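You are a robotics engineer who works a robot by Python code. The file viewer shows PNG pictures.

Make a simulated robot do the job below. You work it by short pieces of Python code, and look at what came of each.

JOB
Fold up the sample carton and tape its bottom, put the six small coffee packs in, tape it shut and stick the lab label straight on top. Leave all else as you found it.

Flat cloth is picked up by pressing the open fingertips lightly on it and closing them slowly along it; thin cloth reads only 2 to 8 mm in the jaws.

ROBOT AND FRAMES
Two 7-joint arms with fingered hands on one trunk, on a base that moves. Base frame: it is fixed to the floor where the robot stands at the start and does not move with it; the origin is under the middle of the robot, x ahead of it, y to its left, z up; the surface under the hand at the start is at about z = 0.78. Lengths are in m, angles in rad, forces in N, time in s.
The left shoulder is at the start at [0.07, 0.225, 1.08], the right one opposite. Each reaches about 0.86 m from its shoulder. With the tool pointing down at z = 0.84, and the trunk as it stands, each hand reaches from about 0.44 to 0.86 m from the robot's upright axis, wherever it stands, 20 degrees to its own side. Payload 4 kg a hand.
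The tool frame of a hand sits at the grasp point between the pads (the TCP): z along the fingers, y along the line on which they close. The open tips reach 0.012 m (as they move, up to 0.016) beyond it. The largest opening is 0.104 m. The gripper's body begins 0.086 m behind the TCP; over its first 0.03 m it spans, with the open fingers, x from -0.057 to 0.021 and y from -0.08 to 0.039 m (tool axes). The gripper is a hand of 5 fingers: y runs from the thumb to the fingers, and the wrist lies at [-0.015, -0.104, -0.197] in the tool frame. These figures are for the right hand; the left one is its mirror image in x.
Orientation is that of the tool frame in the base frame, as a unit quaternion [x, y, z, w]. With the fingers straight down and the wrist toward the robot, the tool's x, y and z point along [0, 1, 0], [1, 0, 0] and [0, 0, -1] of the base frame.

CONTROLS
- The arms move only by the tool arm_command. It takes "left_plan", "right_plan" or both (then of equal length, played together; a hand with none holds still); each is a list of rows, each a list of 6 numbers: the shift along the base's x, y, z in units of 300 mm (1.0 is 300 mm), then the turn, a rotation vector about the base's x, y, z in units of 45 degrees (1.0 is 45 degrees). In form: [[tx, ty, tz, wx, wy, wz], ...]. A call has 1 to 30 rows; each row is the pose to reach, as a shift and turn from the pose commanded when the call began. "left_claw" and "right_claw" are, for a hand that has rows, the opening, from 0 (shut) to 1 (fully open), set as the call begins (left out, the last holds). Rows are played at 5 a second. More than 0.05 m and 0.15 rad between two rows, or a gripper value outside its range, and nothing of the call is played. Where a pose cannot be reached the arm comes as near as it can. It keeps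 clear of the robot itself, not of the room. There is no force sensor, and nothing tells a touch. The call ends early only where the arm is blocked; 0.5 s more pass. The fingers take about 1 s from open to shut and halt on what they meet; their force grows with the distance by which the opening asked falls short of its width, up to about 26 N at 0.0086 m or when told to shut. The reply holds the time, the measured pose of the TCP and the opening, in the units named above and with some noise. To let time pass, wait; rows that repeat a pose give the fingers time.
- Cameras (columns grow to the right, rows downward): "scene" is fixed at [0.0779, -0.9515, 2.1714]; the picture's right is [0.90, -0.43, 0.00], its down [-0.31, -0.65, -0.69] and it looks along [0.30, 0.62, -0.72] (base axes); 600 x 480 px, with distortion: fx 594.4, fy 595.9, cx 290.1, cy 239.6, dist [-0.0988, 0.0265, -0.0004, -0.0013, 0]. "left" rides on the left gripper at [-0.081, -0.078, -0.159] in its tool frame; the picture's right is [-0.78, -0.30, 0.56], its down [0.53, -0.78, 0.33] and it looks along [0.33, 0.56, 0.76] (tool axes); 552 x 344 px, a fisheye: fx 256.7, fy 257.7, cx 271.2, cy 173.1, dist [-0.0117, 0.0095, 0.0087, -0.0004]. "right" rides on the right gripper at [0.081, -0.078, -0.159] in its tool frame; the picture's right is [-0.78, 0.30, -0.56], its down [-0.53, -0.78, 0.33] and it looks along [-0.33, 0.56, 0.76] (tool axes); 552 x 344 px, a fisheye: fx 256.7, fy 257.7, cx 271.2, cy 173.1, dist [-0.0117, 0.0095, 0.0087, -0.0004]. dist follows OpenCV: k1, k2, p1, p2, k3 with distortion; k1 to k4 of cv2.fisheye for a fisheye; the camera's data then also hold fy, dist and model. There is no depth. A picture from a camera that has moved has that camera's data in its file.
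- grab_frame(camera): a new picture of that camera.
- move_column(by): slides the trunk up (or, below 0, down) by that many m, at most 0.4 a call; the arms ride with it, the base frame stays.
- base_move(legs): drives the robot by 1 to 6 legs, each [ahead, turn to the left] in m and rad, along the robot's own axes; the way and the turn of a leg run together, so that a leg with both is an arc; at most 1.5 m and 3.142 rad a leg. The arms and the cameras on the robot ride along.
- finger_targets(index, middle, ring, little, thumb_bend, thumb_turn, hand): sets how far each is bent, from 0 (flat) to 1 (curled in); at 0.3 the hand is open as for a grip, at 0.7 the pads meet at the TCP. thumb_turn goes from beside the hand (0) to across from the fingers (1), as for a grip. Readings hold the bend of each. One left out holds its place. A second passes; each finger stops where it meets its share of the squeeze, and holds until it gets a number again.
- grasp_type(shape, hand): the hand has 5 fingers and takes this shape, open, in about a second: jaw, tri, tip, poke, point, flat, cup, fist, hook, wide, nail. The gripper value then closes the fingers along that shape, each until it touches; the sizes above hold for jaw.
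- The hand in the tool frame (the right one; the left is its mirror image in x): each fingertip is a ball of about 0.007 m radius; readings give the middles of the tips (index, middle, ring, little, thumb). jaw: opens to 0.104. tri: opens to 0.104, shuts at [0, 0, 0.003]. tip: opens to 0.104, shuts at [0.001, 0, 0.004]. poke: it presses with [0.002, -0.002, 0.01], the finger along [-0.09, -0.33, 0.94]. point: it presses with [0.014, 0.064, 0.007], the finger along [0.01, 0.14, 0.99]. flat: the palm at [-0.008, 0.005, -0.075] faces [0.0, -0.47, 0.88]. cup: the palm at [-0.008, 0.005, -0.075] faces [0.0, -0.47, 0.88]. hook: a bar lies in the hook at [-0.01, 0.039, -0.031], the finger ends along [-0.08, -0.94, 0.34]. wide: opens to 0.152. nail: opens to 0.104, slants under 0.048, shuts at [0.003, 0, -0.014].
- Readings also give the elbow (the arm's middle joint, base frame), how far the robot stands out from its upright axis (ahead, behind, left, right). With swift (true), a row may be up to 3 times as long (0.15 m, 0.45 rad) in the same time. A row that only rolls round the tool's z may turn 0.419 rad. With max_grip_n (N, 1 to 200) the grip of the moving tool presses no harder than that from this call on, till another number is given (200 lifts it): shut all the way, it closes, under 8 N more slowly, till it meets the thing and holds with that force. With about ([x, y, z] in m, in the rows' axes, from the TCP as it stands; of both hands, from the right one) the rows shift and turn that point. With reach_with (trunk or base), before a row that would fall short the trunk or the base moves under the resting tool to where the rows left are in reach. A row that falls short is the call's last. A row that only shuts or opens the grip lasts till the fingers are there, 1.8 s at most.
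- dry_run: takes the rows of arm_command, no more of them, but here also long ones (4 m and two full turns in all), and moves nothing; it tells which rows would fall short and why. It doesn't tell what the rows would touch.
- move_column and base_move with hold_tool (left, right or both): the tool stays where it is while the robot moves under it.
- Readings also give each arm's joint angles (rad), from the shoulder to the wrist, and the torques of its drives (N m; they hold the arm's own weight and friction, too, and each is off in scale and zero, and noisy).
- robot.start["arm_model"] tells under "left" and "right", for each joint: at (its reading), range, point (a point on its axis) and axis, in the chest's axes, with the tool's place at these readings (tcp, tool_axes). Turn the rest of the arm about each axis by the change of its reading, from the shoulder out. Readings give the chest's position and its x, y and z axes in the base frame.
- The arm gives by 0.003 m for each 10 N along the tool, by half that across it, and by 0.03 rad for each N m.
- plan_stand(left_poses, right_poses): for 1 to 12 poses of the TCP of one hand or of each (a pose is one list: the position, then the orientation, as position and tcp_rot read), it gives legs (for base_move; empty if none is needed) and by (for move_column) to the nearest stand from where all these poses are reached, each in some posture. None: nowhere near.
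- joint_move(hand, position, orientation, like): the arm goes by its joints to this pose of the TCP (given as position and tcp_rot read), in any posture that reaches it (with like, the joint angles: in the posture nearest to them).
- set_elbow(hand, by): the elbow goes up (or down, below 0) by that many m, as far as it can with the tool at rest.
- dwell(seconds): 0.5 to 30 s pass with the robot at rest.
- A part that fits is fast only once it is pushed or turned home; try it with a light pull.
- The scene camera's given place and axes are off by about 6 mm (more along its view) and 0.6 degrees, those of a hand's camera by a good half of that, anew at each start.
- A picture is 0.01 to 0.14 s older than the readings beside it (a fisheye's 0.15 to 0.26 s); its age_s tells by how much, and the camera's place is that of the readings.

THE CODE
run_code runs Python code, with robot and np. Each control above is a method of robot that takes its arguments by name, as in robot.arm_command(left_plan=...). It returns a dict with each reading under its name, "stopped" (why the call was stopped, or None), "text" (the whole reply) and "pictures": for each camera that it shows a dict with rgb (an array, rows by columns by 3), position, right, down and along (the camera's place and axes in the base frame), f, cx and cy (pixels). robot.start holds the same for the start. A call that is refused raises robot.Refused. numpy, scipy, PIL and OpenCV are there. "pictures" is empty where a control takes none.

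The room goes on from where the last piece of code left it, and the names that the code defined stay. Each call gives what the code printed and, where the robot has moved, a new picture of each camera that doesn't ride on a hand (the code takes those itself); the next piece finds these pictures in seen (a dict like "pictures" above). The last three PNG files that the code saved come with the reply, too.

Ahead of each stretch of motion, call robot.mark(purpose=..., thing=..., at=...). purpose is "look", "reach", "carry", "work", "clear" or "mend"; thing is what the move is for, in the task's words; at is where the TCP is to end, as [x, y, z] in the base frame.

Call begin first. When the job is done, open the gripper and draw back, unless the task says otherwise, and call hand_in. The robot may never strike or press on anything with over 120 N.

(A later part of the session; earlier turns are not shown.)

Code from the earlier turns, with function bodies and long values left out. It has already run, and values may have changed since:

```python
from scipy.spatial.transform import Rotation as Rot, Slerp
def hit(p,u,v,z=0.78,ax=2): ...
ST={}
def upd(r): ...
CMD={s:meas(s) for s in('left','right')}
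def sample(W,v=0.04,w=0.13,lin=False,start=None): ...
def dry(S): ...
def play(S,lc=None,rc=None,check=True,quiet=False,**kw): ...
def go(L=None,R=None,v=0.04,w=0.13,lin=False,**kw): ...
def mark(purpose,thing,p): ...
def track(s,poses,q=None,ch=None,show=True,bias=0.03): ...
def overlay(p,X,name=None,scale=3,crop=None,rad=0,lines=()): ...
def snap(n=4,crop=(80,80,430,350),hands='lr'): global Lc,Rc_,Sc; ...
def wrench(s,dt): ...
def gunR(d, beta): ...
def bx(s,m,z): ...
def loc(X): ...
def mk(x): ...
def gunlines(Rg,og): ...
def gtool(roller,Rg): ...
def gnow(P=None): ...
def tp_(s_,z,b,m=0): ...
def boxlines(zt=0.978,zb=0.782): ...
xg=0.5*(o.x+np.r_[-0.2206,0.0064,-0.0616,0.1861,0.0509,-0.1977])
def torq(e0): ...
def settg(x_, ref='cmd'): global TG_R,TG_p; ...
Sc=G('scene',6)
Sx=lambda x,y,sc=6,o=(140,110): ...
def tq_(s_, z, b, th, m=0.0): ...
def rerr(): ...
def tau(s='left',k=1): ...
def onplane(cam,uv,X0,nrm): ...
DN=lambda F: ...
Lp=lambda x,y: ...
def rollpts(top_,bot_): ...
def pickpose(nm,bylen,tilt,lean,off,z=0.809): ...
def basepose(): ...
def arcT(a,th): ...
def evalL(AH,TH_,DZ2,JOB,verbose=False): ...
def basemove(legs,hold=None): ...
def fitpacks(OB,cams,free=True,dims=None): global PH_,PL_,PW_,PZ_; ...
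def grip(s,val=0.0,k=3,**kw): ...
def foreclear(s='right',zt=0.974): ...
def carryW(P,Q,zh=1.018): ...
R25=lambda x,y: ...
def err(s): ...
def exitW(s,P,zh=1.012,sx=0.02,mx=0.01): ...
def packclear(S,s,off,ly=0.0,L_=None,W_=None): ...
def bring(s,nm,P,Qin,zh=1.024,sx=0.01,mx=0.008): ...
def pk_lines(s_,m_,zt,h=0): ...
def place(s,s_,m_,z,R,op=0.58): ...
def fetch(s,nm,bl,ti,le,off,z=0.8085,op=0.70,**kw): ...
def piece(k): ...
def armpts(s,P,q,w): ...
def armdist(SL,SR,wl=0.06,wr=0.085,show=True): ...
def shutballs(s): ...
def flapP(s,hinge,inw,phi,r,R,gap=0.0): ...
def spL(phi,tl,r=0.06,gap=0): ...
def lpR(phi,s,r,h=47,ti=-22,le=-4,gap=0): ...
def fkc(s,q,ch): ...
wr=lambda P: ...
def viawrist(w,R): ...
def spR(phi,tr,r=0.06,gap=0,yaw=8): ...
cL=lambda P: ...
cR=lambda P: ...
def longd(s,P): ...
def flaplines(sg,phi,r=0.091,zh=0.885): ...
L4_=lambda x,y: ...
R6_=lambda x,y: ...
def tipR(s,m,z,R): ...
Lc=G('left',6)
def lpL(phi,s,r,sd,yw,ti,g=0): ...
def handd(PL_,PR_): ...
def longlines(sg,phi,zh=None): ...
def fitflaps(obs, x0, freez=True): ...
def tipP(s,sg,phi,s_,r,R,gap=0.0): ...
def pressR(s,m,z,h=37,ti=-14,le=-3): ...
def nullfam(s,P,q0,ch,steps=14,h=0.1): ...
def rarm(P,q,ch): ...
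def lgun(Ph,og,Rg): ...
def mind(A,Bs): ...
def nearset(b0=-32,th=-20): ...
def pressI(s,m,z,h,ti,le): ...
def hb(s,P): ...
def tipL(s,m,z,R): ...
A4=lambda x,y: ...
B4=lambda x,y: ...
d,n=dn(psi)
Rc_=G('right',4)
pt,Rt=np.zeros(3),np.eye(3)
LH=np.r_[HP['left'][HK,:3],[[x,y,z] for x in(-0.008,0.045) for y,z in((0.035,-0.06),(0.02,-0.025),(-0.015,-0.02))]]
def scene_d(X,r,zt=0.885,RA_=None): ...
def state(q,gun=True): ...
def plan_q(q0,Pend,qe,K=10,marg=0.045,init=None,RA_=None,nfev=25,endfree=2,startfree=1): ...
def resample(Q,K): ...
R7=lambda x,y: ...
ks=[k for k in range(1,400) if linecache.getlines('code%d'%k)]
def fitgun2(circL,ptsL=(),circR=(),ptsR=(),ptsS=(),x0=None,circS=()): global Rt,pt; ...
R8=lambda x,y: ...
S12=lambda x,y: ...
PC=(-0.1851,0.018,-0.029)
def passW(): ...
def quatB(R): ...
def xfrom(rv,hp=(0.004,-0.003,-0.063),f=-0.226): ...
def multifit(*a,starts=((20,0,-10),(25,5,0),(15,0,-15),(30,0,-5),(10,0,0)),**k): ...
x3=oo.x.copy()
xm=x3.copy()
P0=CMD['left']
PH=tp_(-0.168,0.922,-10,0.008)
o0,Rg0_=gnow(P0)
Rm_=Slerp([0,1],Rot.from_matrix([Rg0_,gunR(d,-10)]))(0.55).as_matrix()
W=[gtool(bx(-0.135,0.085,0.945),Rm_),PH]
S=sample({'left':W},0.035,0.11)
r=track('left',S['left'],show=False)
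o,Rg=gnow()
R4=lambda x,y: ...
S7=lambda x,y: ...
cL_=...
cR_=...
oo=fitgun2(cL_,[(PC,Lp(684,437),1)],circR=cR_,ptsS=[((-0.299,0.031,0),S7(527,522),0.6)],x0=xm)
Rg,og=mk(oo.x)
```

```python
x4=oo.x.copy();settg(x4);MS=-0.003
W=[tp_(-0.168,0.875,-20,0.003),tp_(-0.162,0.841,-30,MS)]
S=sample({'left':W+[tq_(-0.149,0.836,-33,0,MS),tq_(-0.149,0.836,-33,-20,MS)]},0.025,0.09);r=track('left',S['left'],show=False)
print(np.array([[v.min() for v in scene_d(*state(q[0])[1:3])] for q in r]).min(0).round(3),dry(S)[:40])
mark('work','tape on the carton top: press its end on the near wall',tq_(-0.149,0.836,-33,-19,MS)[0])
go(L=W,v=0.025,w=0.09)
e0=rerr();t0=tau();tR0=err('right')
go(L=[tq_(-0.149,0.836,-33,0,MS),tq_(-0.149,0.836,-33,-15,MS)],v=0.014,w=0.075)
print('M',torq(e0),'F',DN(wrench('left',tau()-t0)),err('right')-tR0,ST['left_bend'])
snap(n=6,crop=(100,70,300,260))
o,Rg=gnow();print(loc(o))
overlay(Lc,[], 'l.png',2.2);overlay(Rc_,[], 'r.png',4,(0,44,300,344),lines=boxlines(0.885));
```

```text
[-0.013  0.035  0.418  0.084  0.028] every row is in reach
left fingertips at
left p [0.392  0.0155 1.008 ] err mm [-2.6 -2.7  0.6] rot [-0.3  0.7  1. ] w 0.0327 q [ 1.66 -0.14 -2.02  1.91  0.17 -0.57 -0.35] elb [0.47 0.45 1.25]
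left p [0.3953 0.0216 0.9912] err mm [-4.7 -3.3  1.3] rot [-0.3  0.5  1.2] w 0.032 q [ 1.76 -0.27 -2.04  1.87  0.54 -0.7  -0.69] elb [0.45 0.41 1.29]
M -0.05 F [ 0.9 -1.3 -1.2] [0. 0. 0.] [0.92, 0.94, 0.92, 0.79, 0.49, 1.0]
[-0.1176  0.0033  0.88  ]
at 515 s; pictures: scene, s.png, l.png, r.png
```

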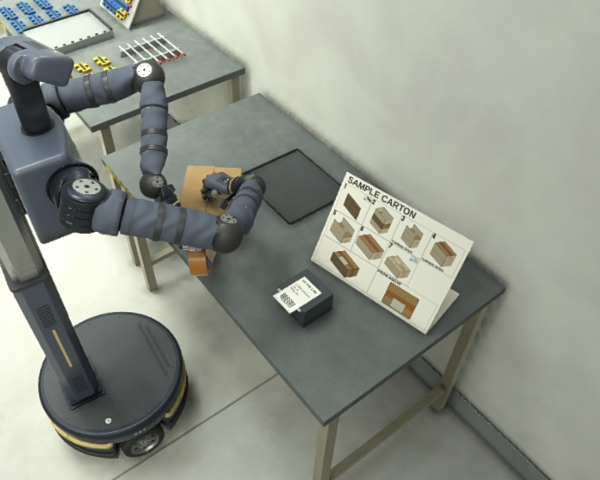

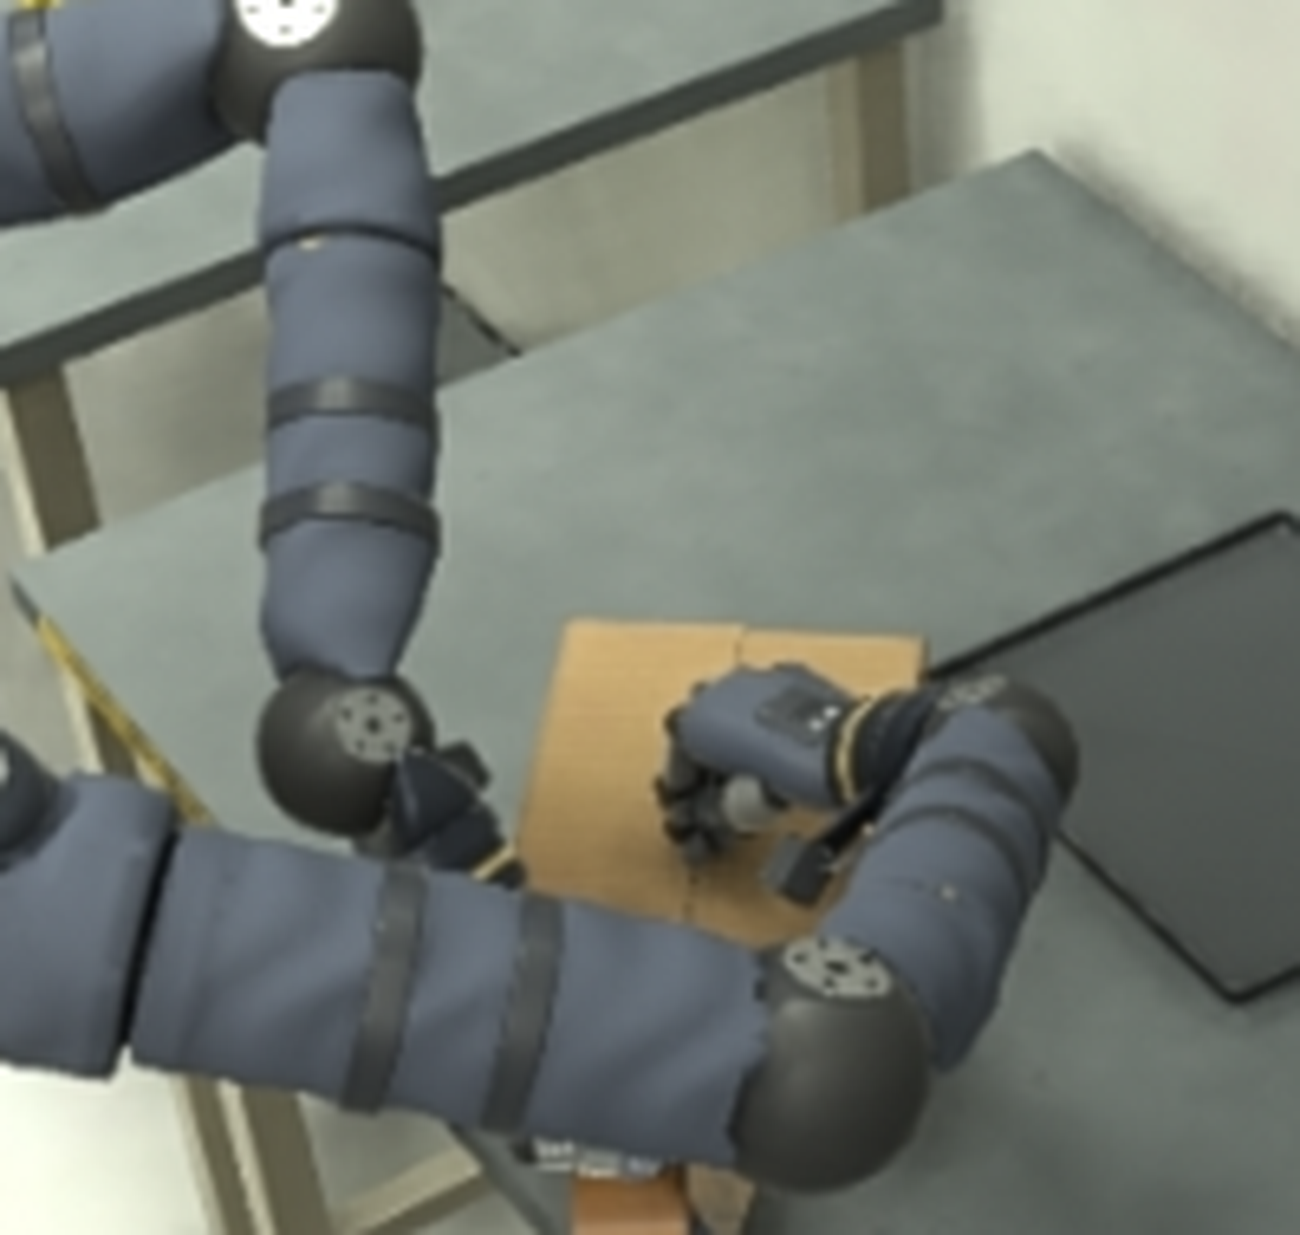

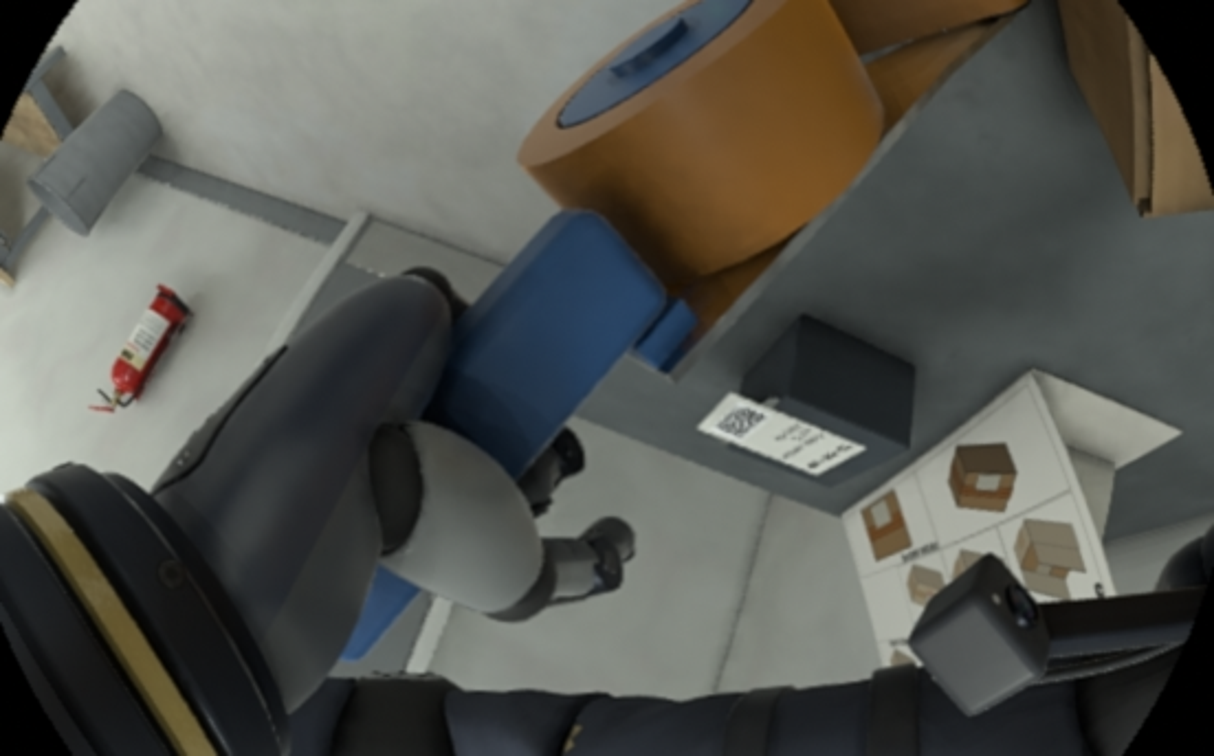

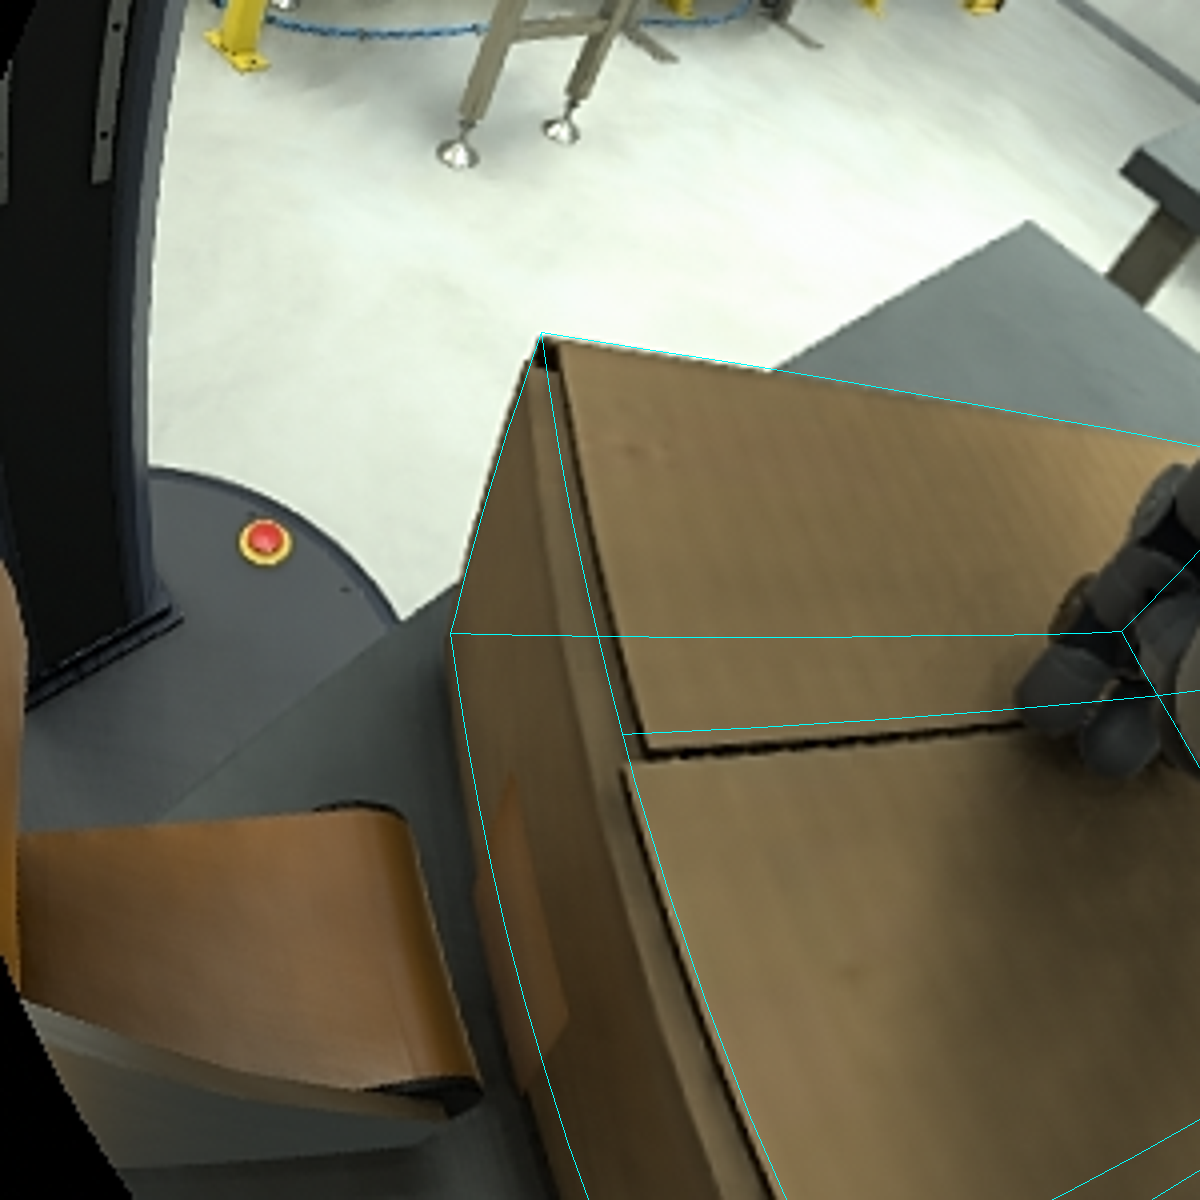

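```python
R4=lambda x,y:Sx(x,y,4,(0,44))
cL_=rollpts([(518,160),(535,166),(600,140),(680,92),(750,40),(795,3),(545,110),(600,60),(680,3)],[(690,280),(760,255),(820,210),(865,165),(884,120)])
cR_=[(((0,0),0.0123,-0.025),[R4(*p) for p in [(370,1088),(430,1076),(480,1090),(452,1117)]]),(((0,0),0.0123,0.026),[R4(*p) for p in [(320,808),(360,800),(400,815)]])]
oo=multifit(cL_,[(PC,Lp(673,379),1)],circR=cR_,starts=((20,0,-25),(15,0,-20),(25,3,-30)))
Rg,og=mk(oo.x);print('handle in tool',(Rt.T@(og+Rg@[-0.19,0.031,0]-pt)).round(3),(Rt.T@(og+Rg@[-0.26,0.031,0]-pt)).round(3),ST['left_fingertips'])
overlay(Lc,[og+Rg@PC], 'l.png',2.2,lines=gunlines(Rg,og));overlay(Rc_,[og+Rg@PC], 'r.png',4,(0,44,300,344),lines=gunlines(Rg,og)+boxlines(0.885));
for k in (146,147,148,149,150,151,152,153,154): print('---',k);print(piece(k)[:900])
```

```text
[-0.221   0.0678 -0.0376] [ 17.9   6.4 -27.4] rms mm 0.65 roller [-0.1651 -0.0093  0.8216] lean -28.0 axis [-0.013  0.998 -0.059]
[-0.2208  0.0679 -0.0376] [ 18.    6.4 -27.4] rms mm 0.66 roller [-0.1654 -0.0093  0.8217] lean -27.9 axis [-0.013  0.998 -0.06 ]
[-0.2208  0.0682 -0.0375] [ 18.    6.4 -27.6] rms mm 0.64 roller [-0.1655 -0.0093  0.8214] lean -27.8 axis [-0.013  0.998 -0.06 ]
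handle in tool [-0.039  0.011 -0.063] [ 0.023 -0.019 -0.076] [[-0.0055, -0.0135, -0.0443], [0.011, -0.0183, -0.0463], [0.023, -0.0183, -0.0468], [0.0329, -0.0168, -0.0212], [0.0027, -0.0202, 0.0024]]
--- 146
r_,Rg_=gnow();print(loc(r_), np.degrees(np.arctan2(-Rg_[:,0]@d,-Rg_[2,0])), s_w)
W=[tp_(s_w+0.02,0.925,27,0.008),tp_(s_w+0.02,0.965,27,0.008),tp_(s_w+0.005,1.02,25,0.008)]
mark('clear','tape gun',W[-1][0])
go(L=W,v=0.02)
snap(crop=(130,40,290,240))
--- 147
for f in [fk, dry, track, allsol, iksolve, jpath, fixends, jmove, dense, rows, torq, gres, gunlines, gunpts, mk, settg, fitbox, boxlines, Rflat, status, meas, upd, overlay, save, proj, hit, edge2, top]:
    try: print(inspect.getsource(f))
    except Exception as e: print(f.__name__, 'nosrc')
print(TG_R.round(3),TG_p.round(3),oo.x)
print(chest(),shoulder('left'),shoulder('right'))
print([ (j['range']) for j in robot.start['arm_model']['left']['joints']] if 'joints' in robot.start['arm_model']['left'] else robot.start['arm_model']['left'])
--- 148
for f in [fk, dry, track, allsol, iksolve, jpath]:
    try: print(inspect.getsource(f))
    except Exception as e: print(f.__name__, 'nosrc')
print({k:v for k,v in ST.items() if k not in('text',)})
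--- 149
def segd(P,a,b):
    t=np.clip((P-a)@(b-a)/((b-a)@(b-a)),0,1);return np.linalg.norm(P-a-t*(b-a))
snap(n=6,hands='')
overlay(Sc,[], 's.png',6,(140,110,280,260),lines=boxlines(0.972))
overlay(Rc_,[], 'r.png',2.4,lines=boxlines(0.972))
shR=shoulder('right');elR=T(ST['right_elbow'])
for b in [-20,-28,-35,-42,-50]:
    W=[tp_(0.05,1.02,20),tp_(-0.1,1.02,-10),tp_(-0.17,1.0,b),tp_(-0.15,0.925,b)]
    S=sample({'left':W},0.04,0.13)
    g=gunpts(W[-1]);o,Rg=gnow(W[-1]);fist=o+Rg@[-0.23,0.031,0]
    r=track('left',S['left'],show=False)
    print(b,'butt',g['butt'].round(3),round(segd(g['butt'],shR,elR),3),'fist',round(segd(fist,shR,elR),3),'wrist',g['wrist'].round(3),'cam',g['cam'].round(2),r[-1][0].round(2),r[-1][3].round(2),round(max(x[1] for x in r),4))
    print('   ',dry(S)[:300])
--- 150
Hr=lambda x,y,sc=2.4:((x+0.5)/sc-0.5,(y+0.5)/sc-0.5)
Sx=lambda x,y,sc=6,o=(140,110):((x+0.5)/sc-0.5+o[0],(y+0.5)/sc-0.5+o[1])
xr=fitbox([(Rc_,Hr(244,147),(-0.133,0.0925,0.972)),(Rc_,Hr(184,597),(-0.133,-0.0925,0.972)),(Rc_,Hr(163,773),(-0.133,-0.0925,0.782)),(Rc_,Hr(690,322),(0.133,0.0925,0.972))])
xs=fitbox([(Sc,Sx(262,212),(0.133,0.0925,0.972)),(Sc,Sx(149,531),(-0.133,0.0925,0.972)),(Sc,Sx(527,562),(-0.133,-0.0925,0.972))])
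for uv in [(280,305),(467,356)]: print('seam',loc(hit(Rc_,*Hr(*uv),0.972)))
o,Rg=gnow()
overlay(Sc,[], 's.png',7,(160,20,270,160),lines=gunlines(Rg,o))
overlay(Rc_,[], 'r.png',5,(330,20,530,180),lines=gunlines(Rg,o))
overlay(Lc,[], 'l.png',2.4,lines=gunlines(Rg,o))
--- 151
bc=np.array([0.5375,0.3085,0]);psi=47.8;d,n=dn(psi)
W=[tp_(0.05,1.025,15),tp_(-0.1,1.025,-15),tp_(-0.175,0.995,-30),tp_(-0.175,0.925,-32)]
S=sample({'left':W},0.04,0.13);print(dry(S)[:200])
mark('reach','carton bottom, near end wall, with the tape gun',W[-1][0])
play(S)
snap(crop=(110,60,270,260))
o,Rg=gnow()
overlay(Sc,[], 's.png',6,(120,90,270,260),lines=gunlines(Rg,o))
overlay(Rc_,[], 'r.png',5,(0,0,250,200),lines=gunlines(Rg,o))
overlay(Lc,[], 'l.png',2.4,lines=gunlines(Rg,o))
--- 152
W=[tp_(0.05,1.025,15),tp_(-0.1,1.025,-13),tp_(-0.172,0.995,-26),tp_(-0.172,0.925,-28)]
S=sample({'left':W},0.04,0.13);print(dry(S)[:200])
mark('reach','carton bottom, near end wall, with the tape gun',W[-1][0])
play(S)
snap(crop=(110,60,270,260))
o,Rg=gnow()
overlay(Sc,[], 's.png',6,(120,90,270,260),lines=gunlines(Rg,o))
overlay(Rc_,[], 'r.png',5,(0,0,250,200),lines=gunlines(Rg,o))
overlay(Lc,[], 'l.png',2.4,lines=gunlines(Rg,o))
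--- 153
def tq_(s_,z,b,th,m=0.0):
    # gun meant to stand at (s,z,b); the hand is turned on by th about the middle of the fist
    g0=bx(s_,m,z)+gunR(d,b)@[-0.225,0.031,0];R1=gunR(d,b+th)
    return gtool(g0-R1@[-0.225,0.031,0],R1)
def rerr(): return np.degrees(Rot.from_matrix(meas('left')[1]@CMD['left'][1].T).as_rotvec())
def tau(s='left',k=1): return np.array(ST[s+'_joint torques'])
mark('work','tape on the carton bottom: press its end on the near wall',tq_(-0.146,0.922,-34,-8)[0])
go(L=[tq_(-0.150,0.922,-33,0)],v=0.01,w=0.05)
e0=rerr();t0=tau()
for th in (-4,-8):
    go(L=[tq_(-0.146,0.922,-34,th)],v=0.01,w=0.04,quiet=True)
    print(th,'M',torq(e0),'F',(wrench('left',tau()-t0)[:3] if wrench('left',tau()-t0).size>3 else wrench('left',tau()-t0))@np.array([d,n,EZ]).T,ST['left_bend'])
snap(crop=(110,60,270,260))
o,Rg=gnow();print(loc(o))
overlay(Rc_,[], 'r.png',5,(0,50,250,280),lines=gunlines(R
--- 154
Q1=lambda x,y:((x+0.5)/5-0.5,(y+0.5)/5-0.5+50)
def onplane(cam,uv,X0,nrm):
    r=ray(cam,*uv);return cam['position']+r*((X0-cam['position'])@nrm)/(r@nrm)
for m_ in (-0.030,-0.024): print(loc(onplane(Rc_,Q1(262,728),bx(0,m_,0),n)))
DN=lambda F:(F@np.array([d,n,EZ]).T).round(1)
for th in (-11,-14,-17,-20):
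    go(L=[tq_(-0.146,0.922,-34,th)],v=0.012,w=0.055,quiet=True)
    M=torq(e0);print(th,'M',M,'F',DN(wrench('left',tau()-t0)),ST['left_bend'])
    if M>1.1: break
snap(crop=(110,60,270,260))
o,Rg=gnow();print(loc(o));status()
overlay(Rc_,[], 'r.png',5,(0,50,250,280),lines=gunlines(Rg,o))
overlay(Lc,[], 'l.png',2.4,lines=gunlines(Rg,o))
at 515 s; pictures: l.png, r.png
```

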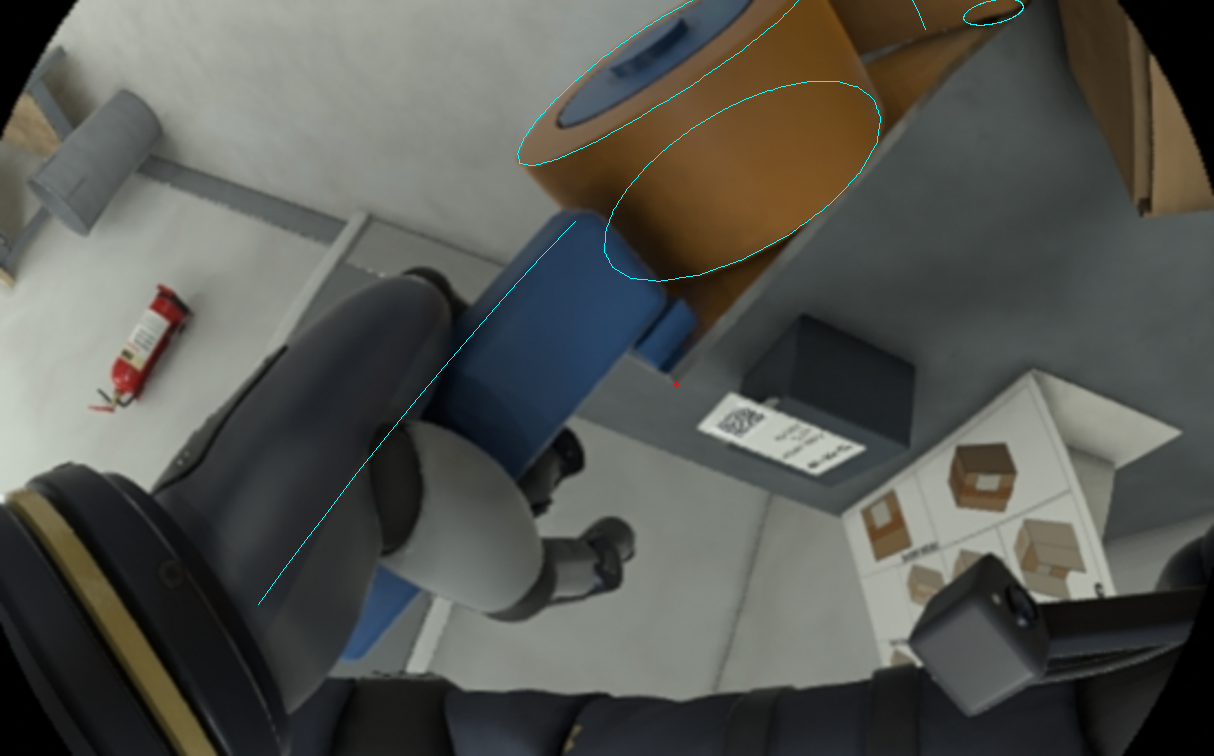

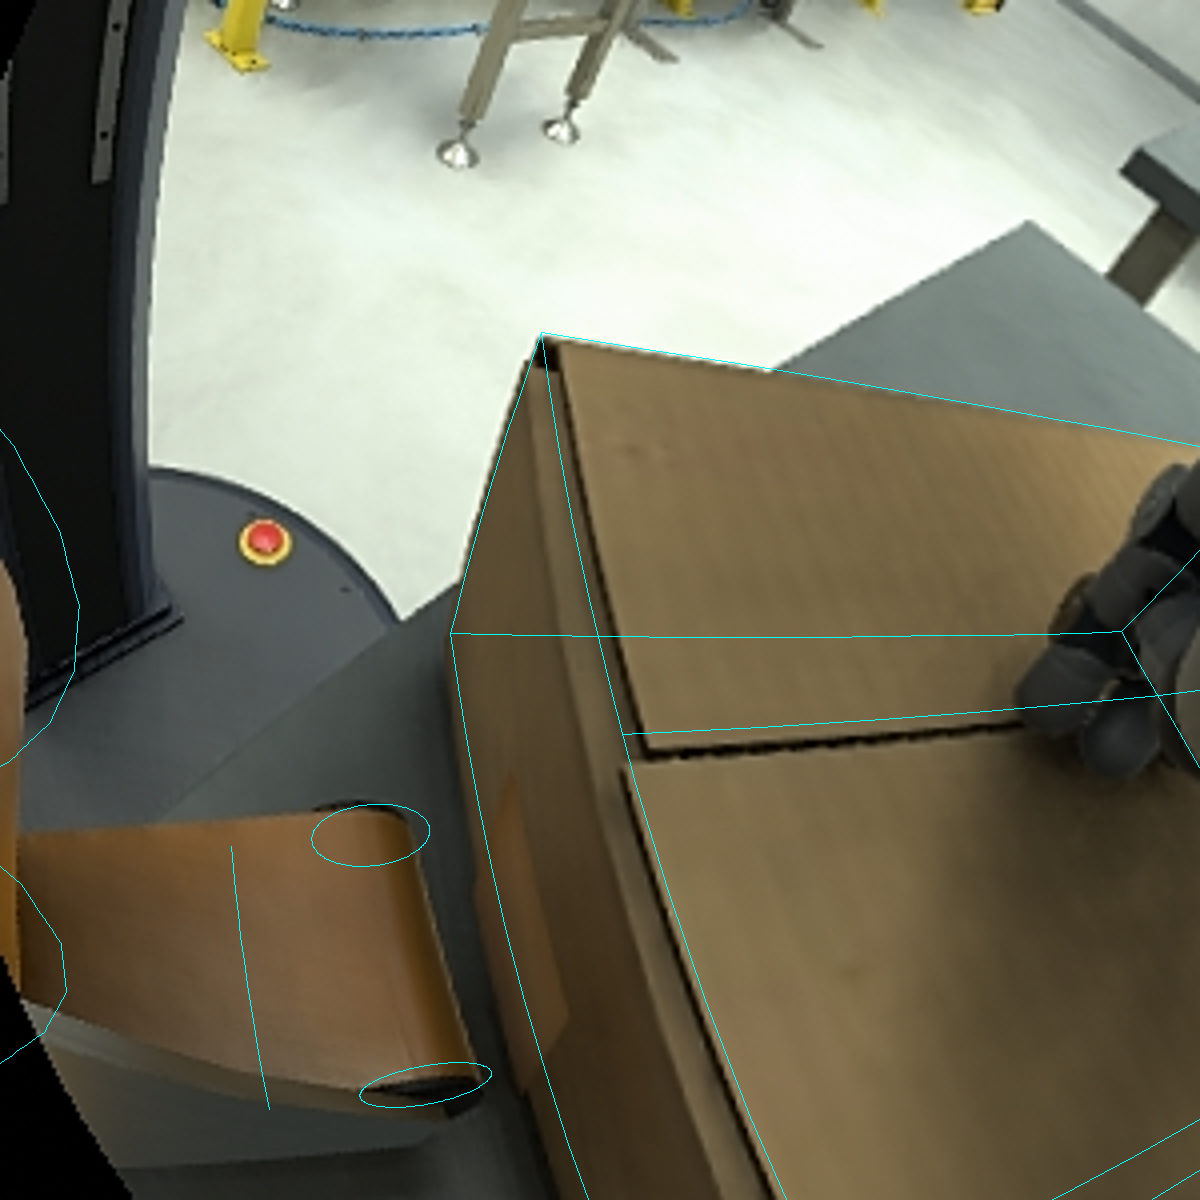

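```python
x5=oo.x.copy()
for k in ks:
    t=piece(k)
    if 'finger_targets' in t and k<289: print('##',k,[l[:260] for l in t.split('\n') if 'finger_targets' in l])
print(ST['text'][:1800])
```

```text
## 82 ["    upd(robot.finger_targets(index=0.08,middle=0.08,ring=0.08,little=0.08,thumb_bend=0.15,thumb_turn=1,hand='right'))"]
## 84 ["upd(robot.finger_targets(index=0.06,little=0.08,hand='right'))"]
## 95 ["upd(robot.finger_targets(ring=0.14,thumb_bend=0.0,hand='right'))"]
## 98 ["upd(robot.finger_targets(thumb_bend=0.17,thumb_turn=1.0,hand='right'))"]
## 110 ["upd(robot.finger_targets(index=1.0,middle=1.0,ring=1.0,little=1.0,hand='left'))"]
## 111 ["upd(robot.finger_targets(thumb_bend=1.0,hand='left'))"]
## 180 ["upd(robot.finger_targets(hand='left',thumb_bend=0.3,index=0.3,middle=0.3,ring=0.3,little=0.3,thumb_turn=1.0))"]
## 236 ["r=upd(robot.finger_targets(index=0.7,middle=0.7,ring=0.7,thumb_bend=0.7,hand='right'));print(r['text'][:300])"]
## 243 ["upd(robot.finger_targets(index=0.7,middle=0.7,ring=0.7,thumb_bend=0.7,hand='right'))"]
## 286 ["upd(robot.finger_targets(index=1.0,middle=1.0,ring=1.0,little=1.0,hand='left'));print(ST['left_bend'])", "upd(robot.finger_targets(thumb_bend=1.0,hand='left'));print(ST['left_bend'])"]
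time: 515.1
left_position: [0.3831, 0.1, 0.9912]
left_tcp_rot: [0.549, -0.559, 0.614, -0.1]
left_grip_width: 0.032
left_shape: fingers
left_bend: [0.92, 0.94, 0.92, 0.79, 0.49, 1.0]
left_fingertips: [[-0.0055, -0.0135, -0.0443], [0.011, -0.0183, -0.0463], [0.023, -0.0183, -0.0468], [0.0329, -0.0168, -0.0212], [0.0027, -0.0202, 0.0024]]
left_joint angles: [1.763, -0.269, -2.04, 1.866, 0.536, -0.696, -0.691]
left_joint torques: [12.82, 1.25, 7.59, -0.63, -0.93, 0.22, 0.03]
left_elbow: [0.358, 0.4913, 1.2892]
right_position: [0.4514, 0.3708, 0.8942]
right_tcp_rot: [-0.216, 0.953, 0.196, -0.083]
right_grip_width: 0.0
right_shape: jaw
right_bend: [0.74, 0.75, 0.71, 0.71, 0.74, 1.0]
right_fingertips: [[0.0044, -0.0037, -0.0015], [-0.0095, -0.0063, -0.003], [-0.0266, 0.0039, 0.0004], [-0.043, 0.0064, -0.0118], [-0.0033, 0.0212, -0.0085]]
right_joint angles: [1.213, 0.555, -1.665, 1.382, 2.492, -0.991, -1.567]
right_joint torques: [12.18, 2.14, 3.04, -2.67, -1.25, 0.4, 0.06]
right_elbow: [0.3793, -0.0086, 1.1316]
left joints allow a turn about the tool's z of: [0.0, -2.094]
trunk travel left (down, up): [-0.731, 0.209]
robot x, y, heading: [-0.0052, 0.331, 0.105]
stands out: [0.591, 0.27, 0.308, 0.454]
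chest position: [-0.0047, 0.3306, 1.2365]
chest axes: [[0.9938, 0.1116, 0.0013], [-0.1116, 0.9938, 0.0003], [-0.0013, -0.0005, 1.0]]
at 515 s; pictures: none, as the robot has not moved
```

```python
upd(robot.finger_targets(little=1.0,hand='left'));print(ST['left_bend'],ST['left_fingertips'])
snap(n=6,crop=(150,200,260,300))
Rg,og=mk(x5)
overlay(Lc,[og+Rg@PC], 'l.png',2.2,lines=gunlines(Rg,og));overlay(Rc_,[og+Rg@PC], 'r.png',4,(0,44,300,344),lines=gunlines(Rg,og)+boxlines(0.885));
```

```text
[0.92, 0.94, 0.92, 0.79, 0.49, 1.0] [[-0.0055, -0.0135, -0.0443], [0.011, -0.0183, -0.0463], [0.023, -0.0183, -0.0468], [0.0334, -0.014, -0.0225], [0.0027, -0.0202, 0.0024]]
at 516 s; pictures: scene, s.png, l.png, r.png
```

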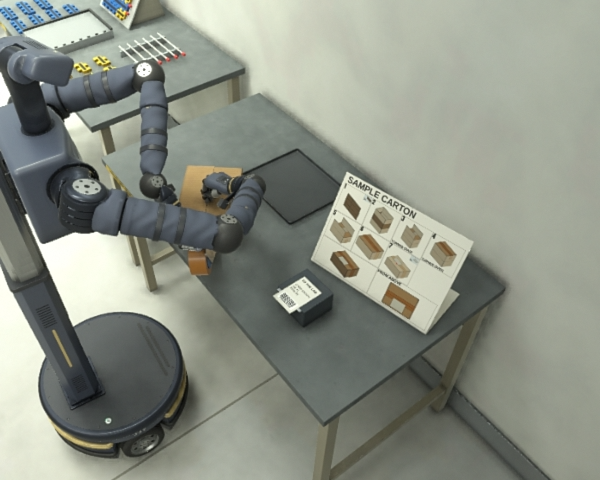

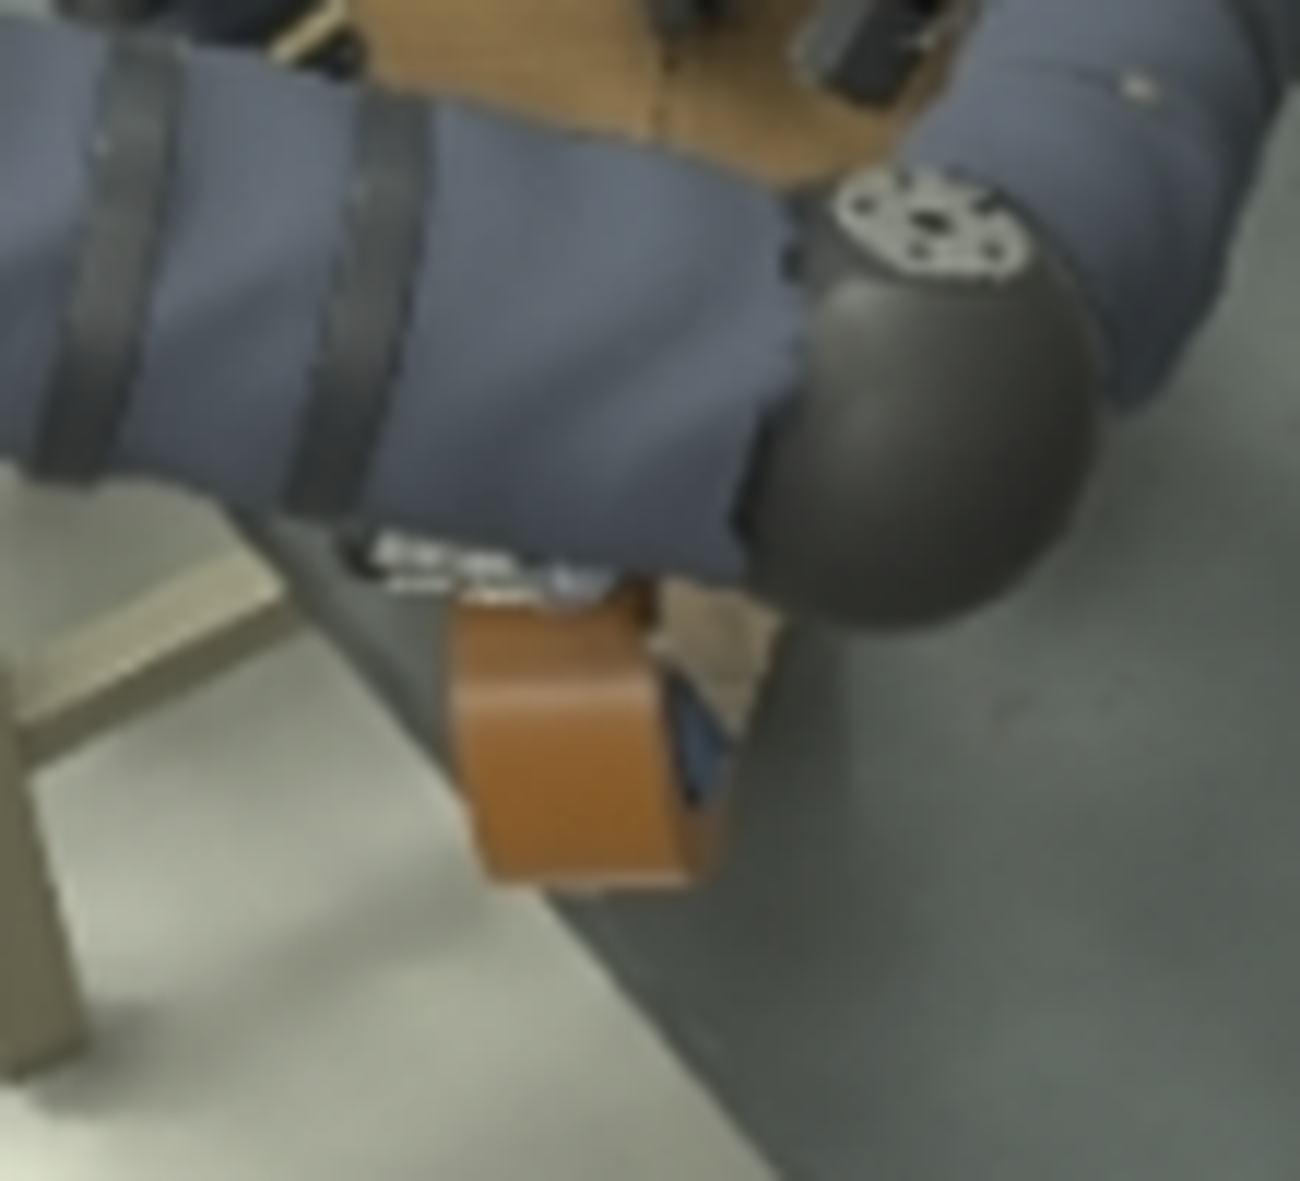

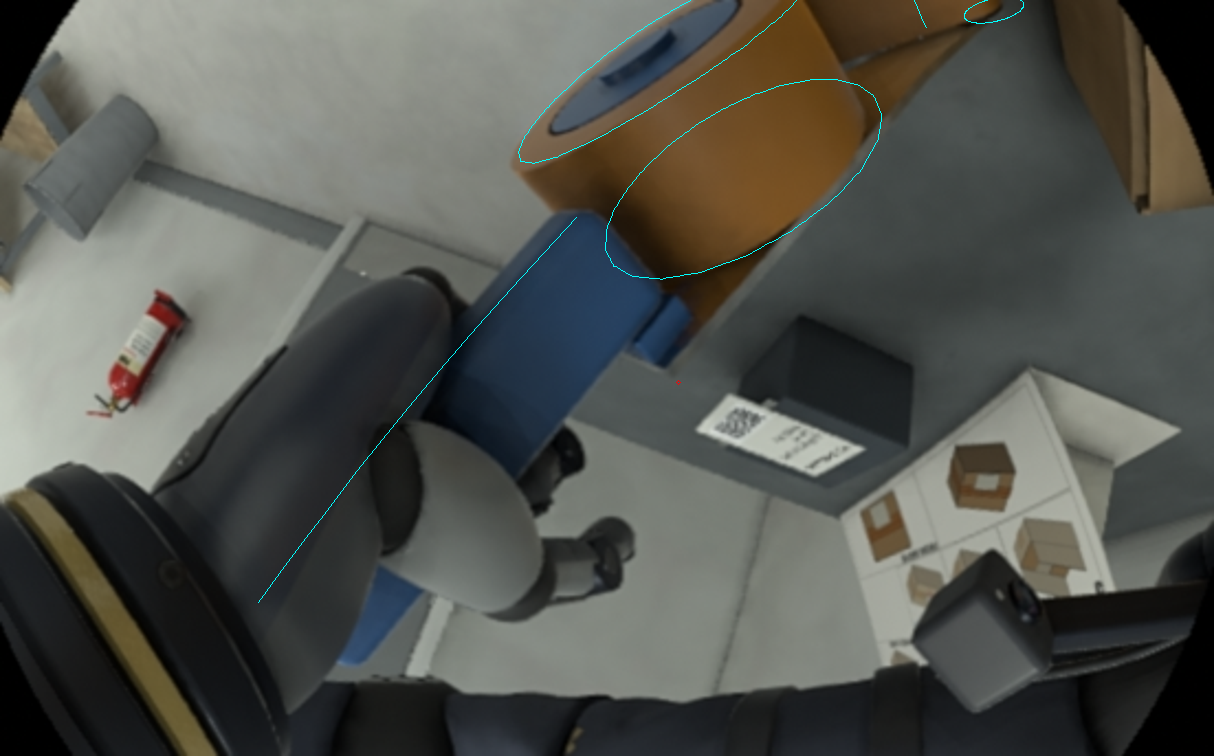

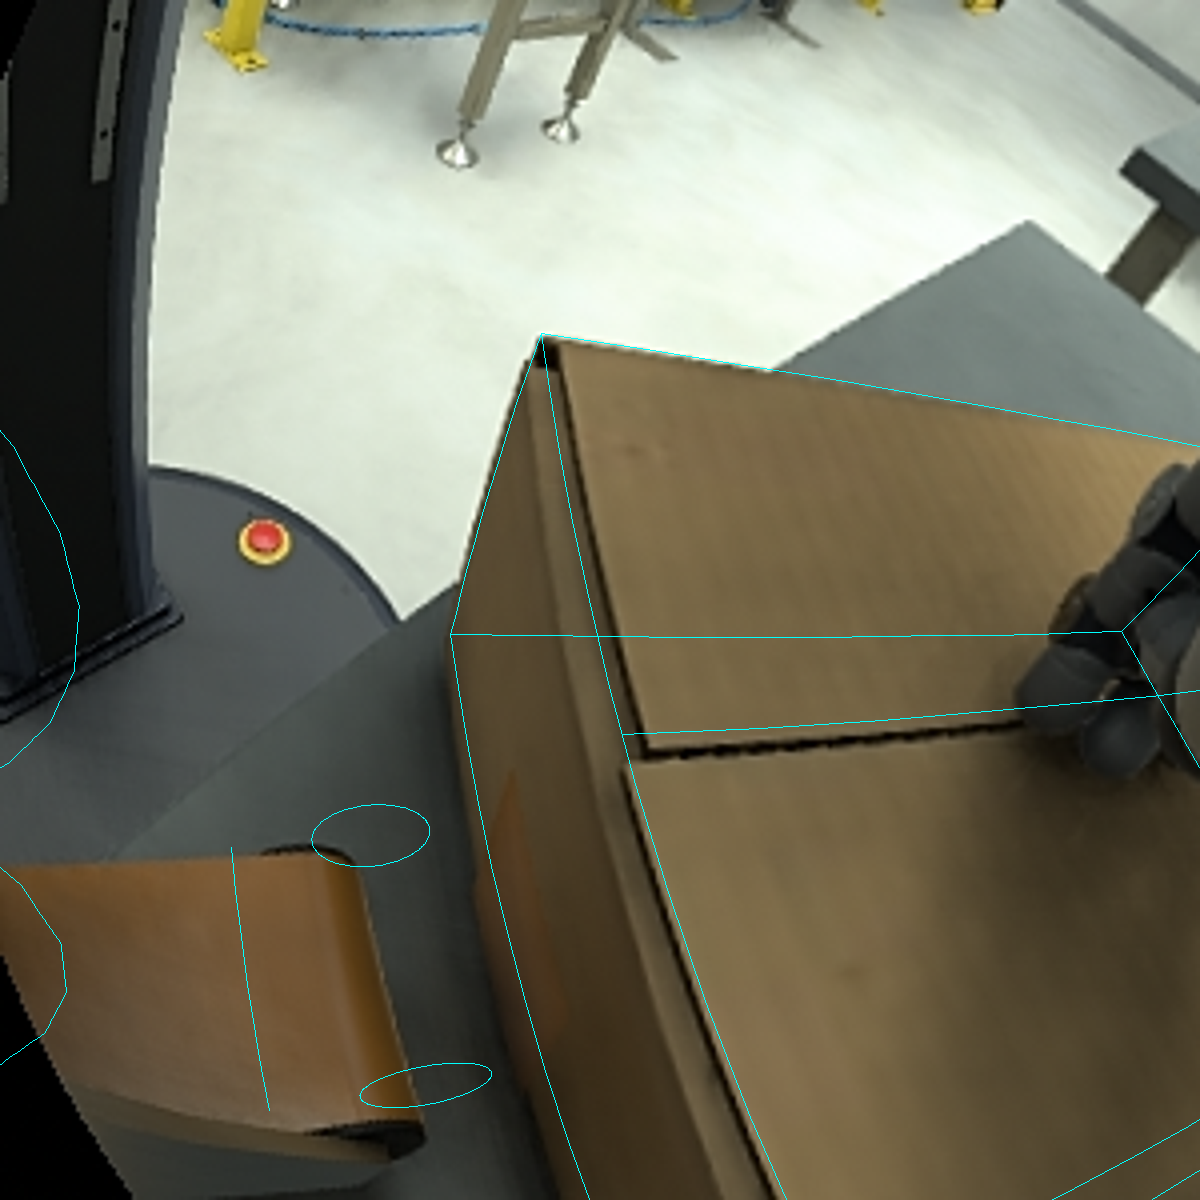

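```python
cL_=rollpts([(510,165),(525,170),(590,140),(670,92),(740,42),(788,3),(540,108),(600,55),(670,3)],[(690,277),(755,248),(810,205),(850,160),(866,118)])
cR_=[(((0,0),0.0123,-0.025),[R4(*p) for p in [(310,1131),(370,1120),(424,1133),(398,1160)]]),(((0,0),0.0123,0.026),[R4(*p) for p in [(265,853),(305,845),(348,858)]])]
oo=fitgun2(cL_,[(PC,Lp(666,372),1)],circR=cR_,x0=x5);x6=oo.x.copy()
Rg,og=mk(oo.x);print('handle in tool',(Rt.T@(og+Rg@[-0.19,0.031,0]-pt)).round(3),(Rt.T@(og+Rg@[-0.26,0.031,0]-pt)).round(3),ST['left_fingertips'])
settg(x6);qa=np.array(ST['left_joint angles'])
for b in (-22,-28,-34):
  for th in (0,-8,-16):
    P=tq_(-0.149,0.836,b,th,MS);S=sample({'left':[P]},0.02,0.08);r=track('left',S['left'],show=False);P_,X,rr,own=state(r[-1][0]);nh=len(LH)+5
    print(b,th,r[-1][0].round(2),round(r[-1][1],3),[round(float(v[:nh].min()),3) for v in scene_d(X,rr)],dry(S)[:70].replace('\n',' '))
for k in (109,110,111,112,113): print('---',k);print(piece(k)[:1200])
```

```text
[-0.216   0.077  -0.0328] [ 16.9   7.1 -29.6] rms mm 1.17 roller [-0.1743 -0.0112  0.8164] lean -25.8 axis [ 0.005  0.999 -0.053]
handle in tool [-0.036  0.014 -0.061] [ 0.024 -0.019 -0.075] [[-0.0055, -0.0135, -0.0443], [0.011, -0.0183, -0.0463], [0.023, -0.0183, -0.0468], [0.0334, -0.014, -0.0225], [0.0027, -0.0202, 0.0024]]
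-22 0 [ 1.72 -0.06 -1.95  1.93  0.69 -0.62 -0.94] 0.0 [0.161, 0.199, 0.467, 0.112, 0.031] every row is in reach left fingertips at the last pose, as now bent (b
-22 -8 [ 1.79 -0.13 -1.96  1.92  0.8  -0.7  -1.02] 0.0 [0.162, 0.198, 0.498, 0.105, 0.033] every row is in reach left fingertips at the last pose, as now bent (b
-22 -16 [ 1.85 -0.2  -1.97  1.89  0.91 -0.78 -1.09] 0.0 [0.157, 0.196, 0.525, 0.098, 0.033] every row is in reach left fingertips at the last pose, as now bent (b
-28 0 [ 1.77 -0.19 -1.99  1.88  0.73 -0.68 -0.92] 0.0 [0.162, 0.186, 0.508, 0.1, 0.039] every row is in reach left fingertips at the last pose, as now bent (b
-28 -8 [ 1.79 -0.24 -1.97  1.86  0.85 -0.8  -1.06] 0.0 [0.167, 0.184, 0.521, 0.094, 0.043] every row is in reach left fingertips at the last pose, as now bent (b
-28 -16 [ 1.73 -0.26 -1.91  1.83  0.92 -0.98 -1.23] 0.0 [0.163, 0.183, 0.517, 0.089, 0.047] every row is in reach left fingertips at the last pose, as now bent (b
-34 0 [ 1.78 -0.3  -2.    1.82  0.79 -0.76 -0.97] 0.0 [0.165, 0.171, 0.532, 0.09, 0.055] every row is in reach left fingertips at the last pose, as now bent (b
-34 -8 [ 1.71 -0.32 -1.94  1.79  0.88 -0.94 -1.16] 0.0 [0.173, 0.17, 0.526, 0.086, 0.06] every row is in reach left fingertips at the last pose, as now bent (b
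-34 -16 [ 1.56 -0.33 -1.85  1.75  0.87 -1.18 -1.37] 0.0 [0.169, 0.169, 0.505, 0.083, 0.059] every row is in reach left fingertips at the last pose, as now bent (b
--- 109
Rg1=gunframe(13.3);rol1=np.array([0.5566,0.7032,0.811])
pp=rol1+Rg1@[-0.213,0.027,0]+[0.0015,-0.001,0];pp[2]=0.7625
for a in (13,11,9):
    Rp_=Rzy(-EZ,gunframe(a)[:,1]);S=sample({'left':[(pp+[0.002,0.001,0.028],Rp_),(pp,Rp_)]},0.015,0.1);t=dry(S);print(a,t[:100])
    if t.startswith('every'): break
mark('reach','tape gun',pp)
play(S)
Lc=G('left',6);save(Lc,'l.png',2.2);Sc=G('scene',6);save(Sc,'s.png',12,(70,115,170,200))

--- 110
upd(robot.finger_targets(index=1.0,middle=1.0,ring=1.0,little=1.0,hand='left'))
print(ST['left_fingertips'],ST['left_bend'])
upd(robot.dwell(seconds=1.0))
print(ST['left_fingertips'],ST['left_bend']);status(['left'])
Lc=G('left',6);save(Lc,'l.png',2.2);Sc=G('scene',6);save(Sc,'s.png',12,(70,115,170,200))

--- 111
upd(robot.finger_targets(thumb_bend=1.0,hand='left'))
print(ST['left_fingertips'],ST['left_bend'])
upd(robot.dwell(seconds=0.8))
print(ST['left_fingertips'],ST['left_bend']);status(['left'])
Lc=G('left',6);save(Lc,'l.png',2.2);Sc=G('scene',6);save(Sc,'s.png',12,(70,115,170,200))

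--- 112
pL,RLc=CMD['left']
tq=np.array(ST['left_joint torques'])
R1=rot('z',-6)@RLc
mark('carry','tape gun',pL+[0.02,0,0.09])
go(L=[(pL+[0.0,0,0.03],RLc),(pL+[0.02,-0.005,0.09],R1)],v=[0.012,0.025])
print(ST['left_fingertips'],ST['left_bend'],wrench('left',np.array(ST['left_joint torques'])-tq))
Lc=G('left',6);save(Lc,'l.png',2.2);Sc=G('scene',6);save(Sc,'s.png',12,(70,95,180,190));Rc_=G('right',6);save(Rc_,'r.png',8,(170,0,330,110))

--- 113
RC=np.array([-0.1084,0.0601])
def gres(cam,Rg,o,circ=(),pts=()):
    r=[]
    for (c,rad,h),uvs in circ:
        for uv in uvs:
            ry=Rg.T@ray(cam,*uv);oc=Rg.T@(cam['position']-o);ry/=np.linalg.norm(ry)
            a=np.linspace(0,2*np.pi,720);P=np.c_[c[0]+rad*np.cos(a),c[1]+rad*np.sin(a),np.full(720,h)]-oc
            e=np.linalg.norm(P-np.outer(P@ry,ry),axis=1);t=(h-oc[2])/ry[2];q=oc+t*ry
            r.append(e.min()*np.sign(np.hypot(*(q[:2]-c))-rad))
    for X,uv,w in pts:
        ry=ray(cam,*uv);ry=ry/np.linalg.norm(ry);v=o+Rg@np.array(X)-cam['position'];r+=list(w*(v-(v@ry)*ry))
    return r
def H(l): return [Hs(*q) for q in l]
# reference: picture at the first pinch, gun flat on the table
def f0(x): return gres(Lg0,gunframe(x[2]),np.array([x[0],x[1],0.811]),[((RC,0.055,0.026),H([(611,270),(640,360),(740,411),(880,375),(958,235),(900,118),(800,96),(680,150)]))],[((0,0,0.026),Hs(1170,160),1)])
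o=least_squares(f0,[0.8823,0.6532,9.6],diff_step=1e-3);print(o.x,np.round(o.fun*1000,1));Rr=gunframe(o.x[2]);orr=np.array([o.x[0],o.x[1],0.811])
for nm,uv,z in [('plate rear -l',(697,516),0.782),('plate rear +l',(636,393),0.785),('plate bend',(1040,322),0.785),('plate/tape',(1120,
at 516 s; pictures: scene
```

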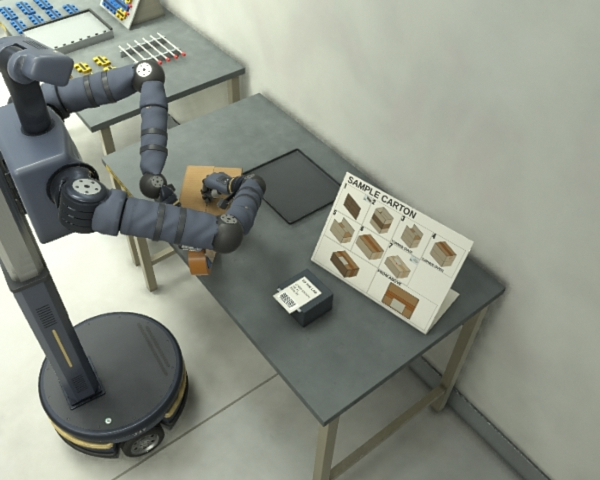

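```python
go(L=[tq_(-0.154,0.835,-26,0,MS)],v=0.012,w=0.06)
e0=rerr();t0=tau()
for th in (-4,-8,-12):
    go(L=[tq_(-0.149,0.835,-26,th,MS)],v=0.012,w=0.05,quiet=True)
    M=torq(e0);print(th,'M',M,'F',DN(wrench('left',tau()-t0)),ST['left_bend'],(err('right')-tR0).round(4))
    if M>1.1 or ST['left_bend'][4]>0.62: break
snap(n=6,crop=(150,180,270,300))
o,Rg=gnow();print(loc(o))
overlay(Lc,[], 'l.png',2.2);overlay(Rc_,[], 'r.png',4,(0,44,300,344),lines=boxlines(0.885));
```

```text
left p [0.4094 0.0358 1.0074] err mm [-4.7 -3.5  2.7] rot [-0.2  0.4  1.1] w 0.032 q [ 1.79 -0.19 -1.98  1.89  0.71 -0.67 -0.85] elb [0.46 0.44 1.3 ]
-4 M 0.22 F [-0.3 -0.4 -0.6] [0.92, 0.94, 0.92, 0.8, 0.49, 1.0] [0. 0. 0.]
-8 M 0.4 F [2.7 2.7 1.4] [0.92, 0.94, 0.92, 0.82, 0.49, 1.0] [ 0.0008 -0.0003 -0.0009]
-12 M 0.48 F [1.1 2.9 2. ] [0.92, 0.94, 0.92, 0.84, 0.49, 1.0] [ 0.0008 -0.0003 -0.0009]
[-0.1229  0.0007  0.8638]
at 520 s; pictures: scene, s.png, l.png, r.png
```

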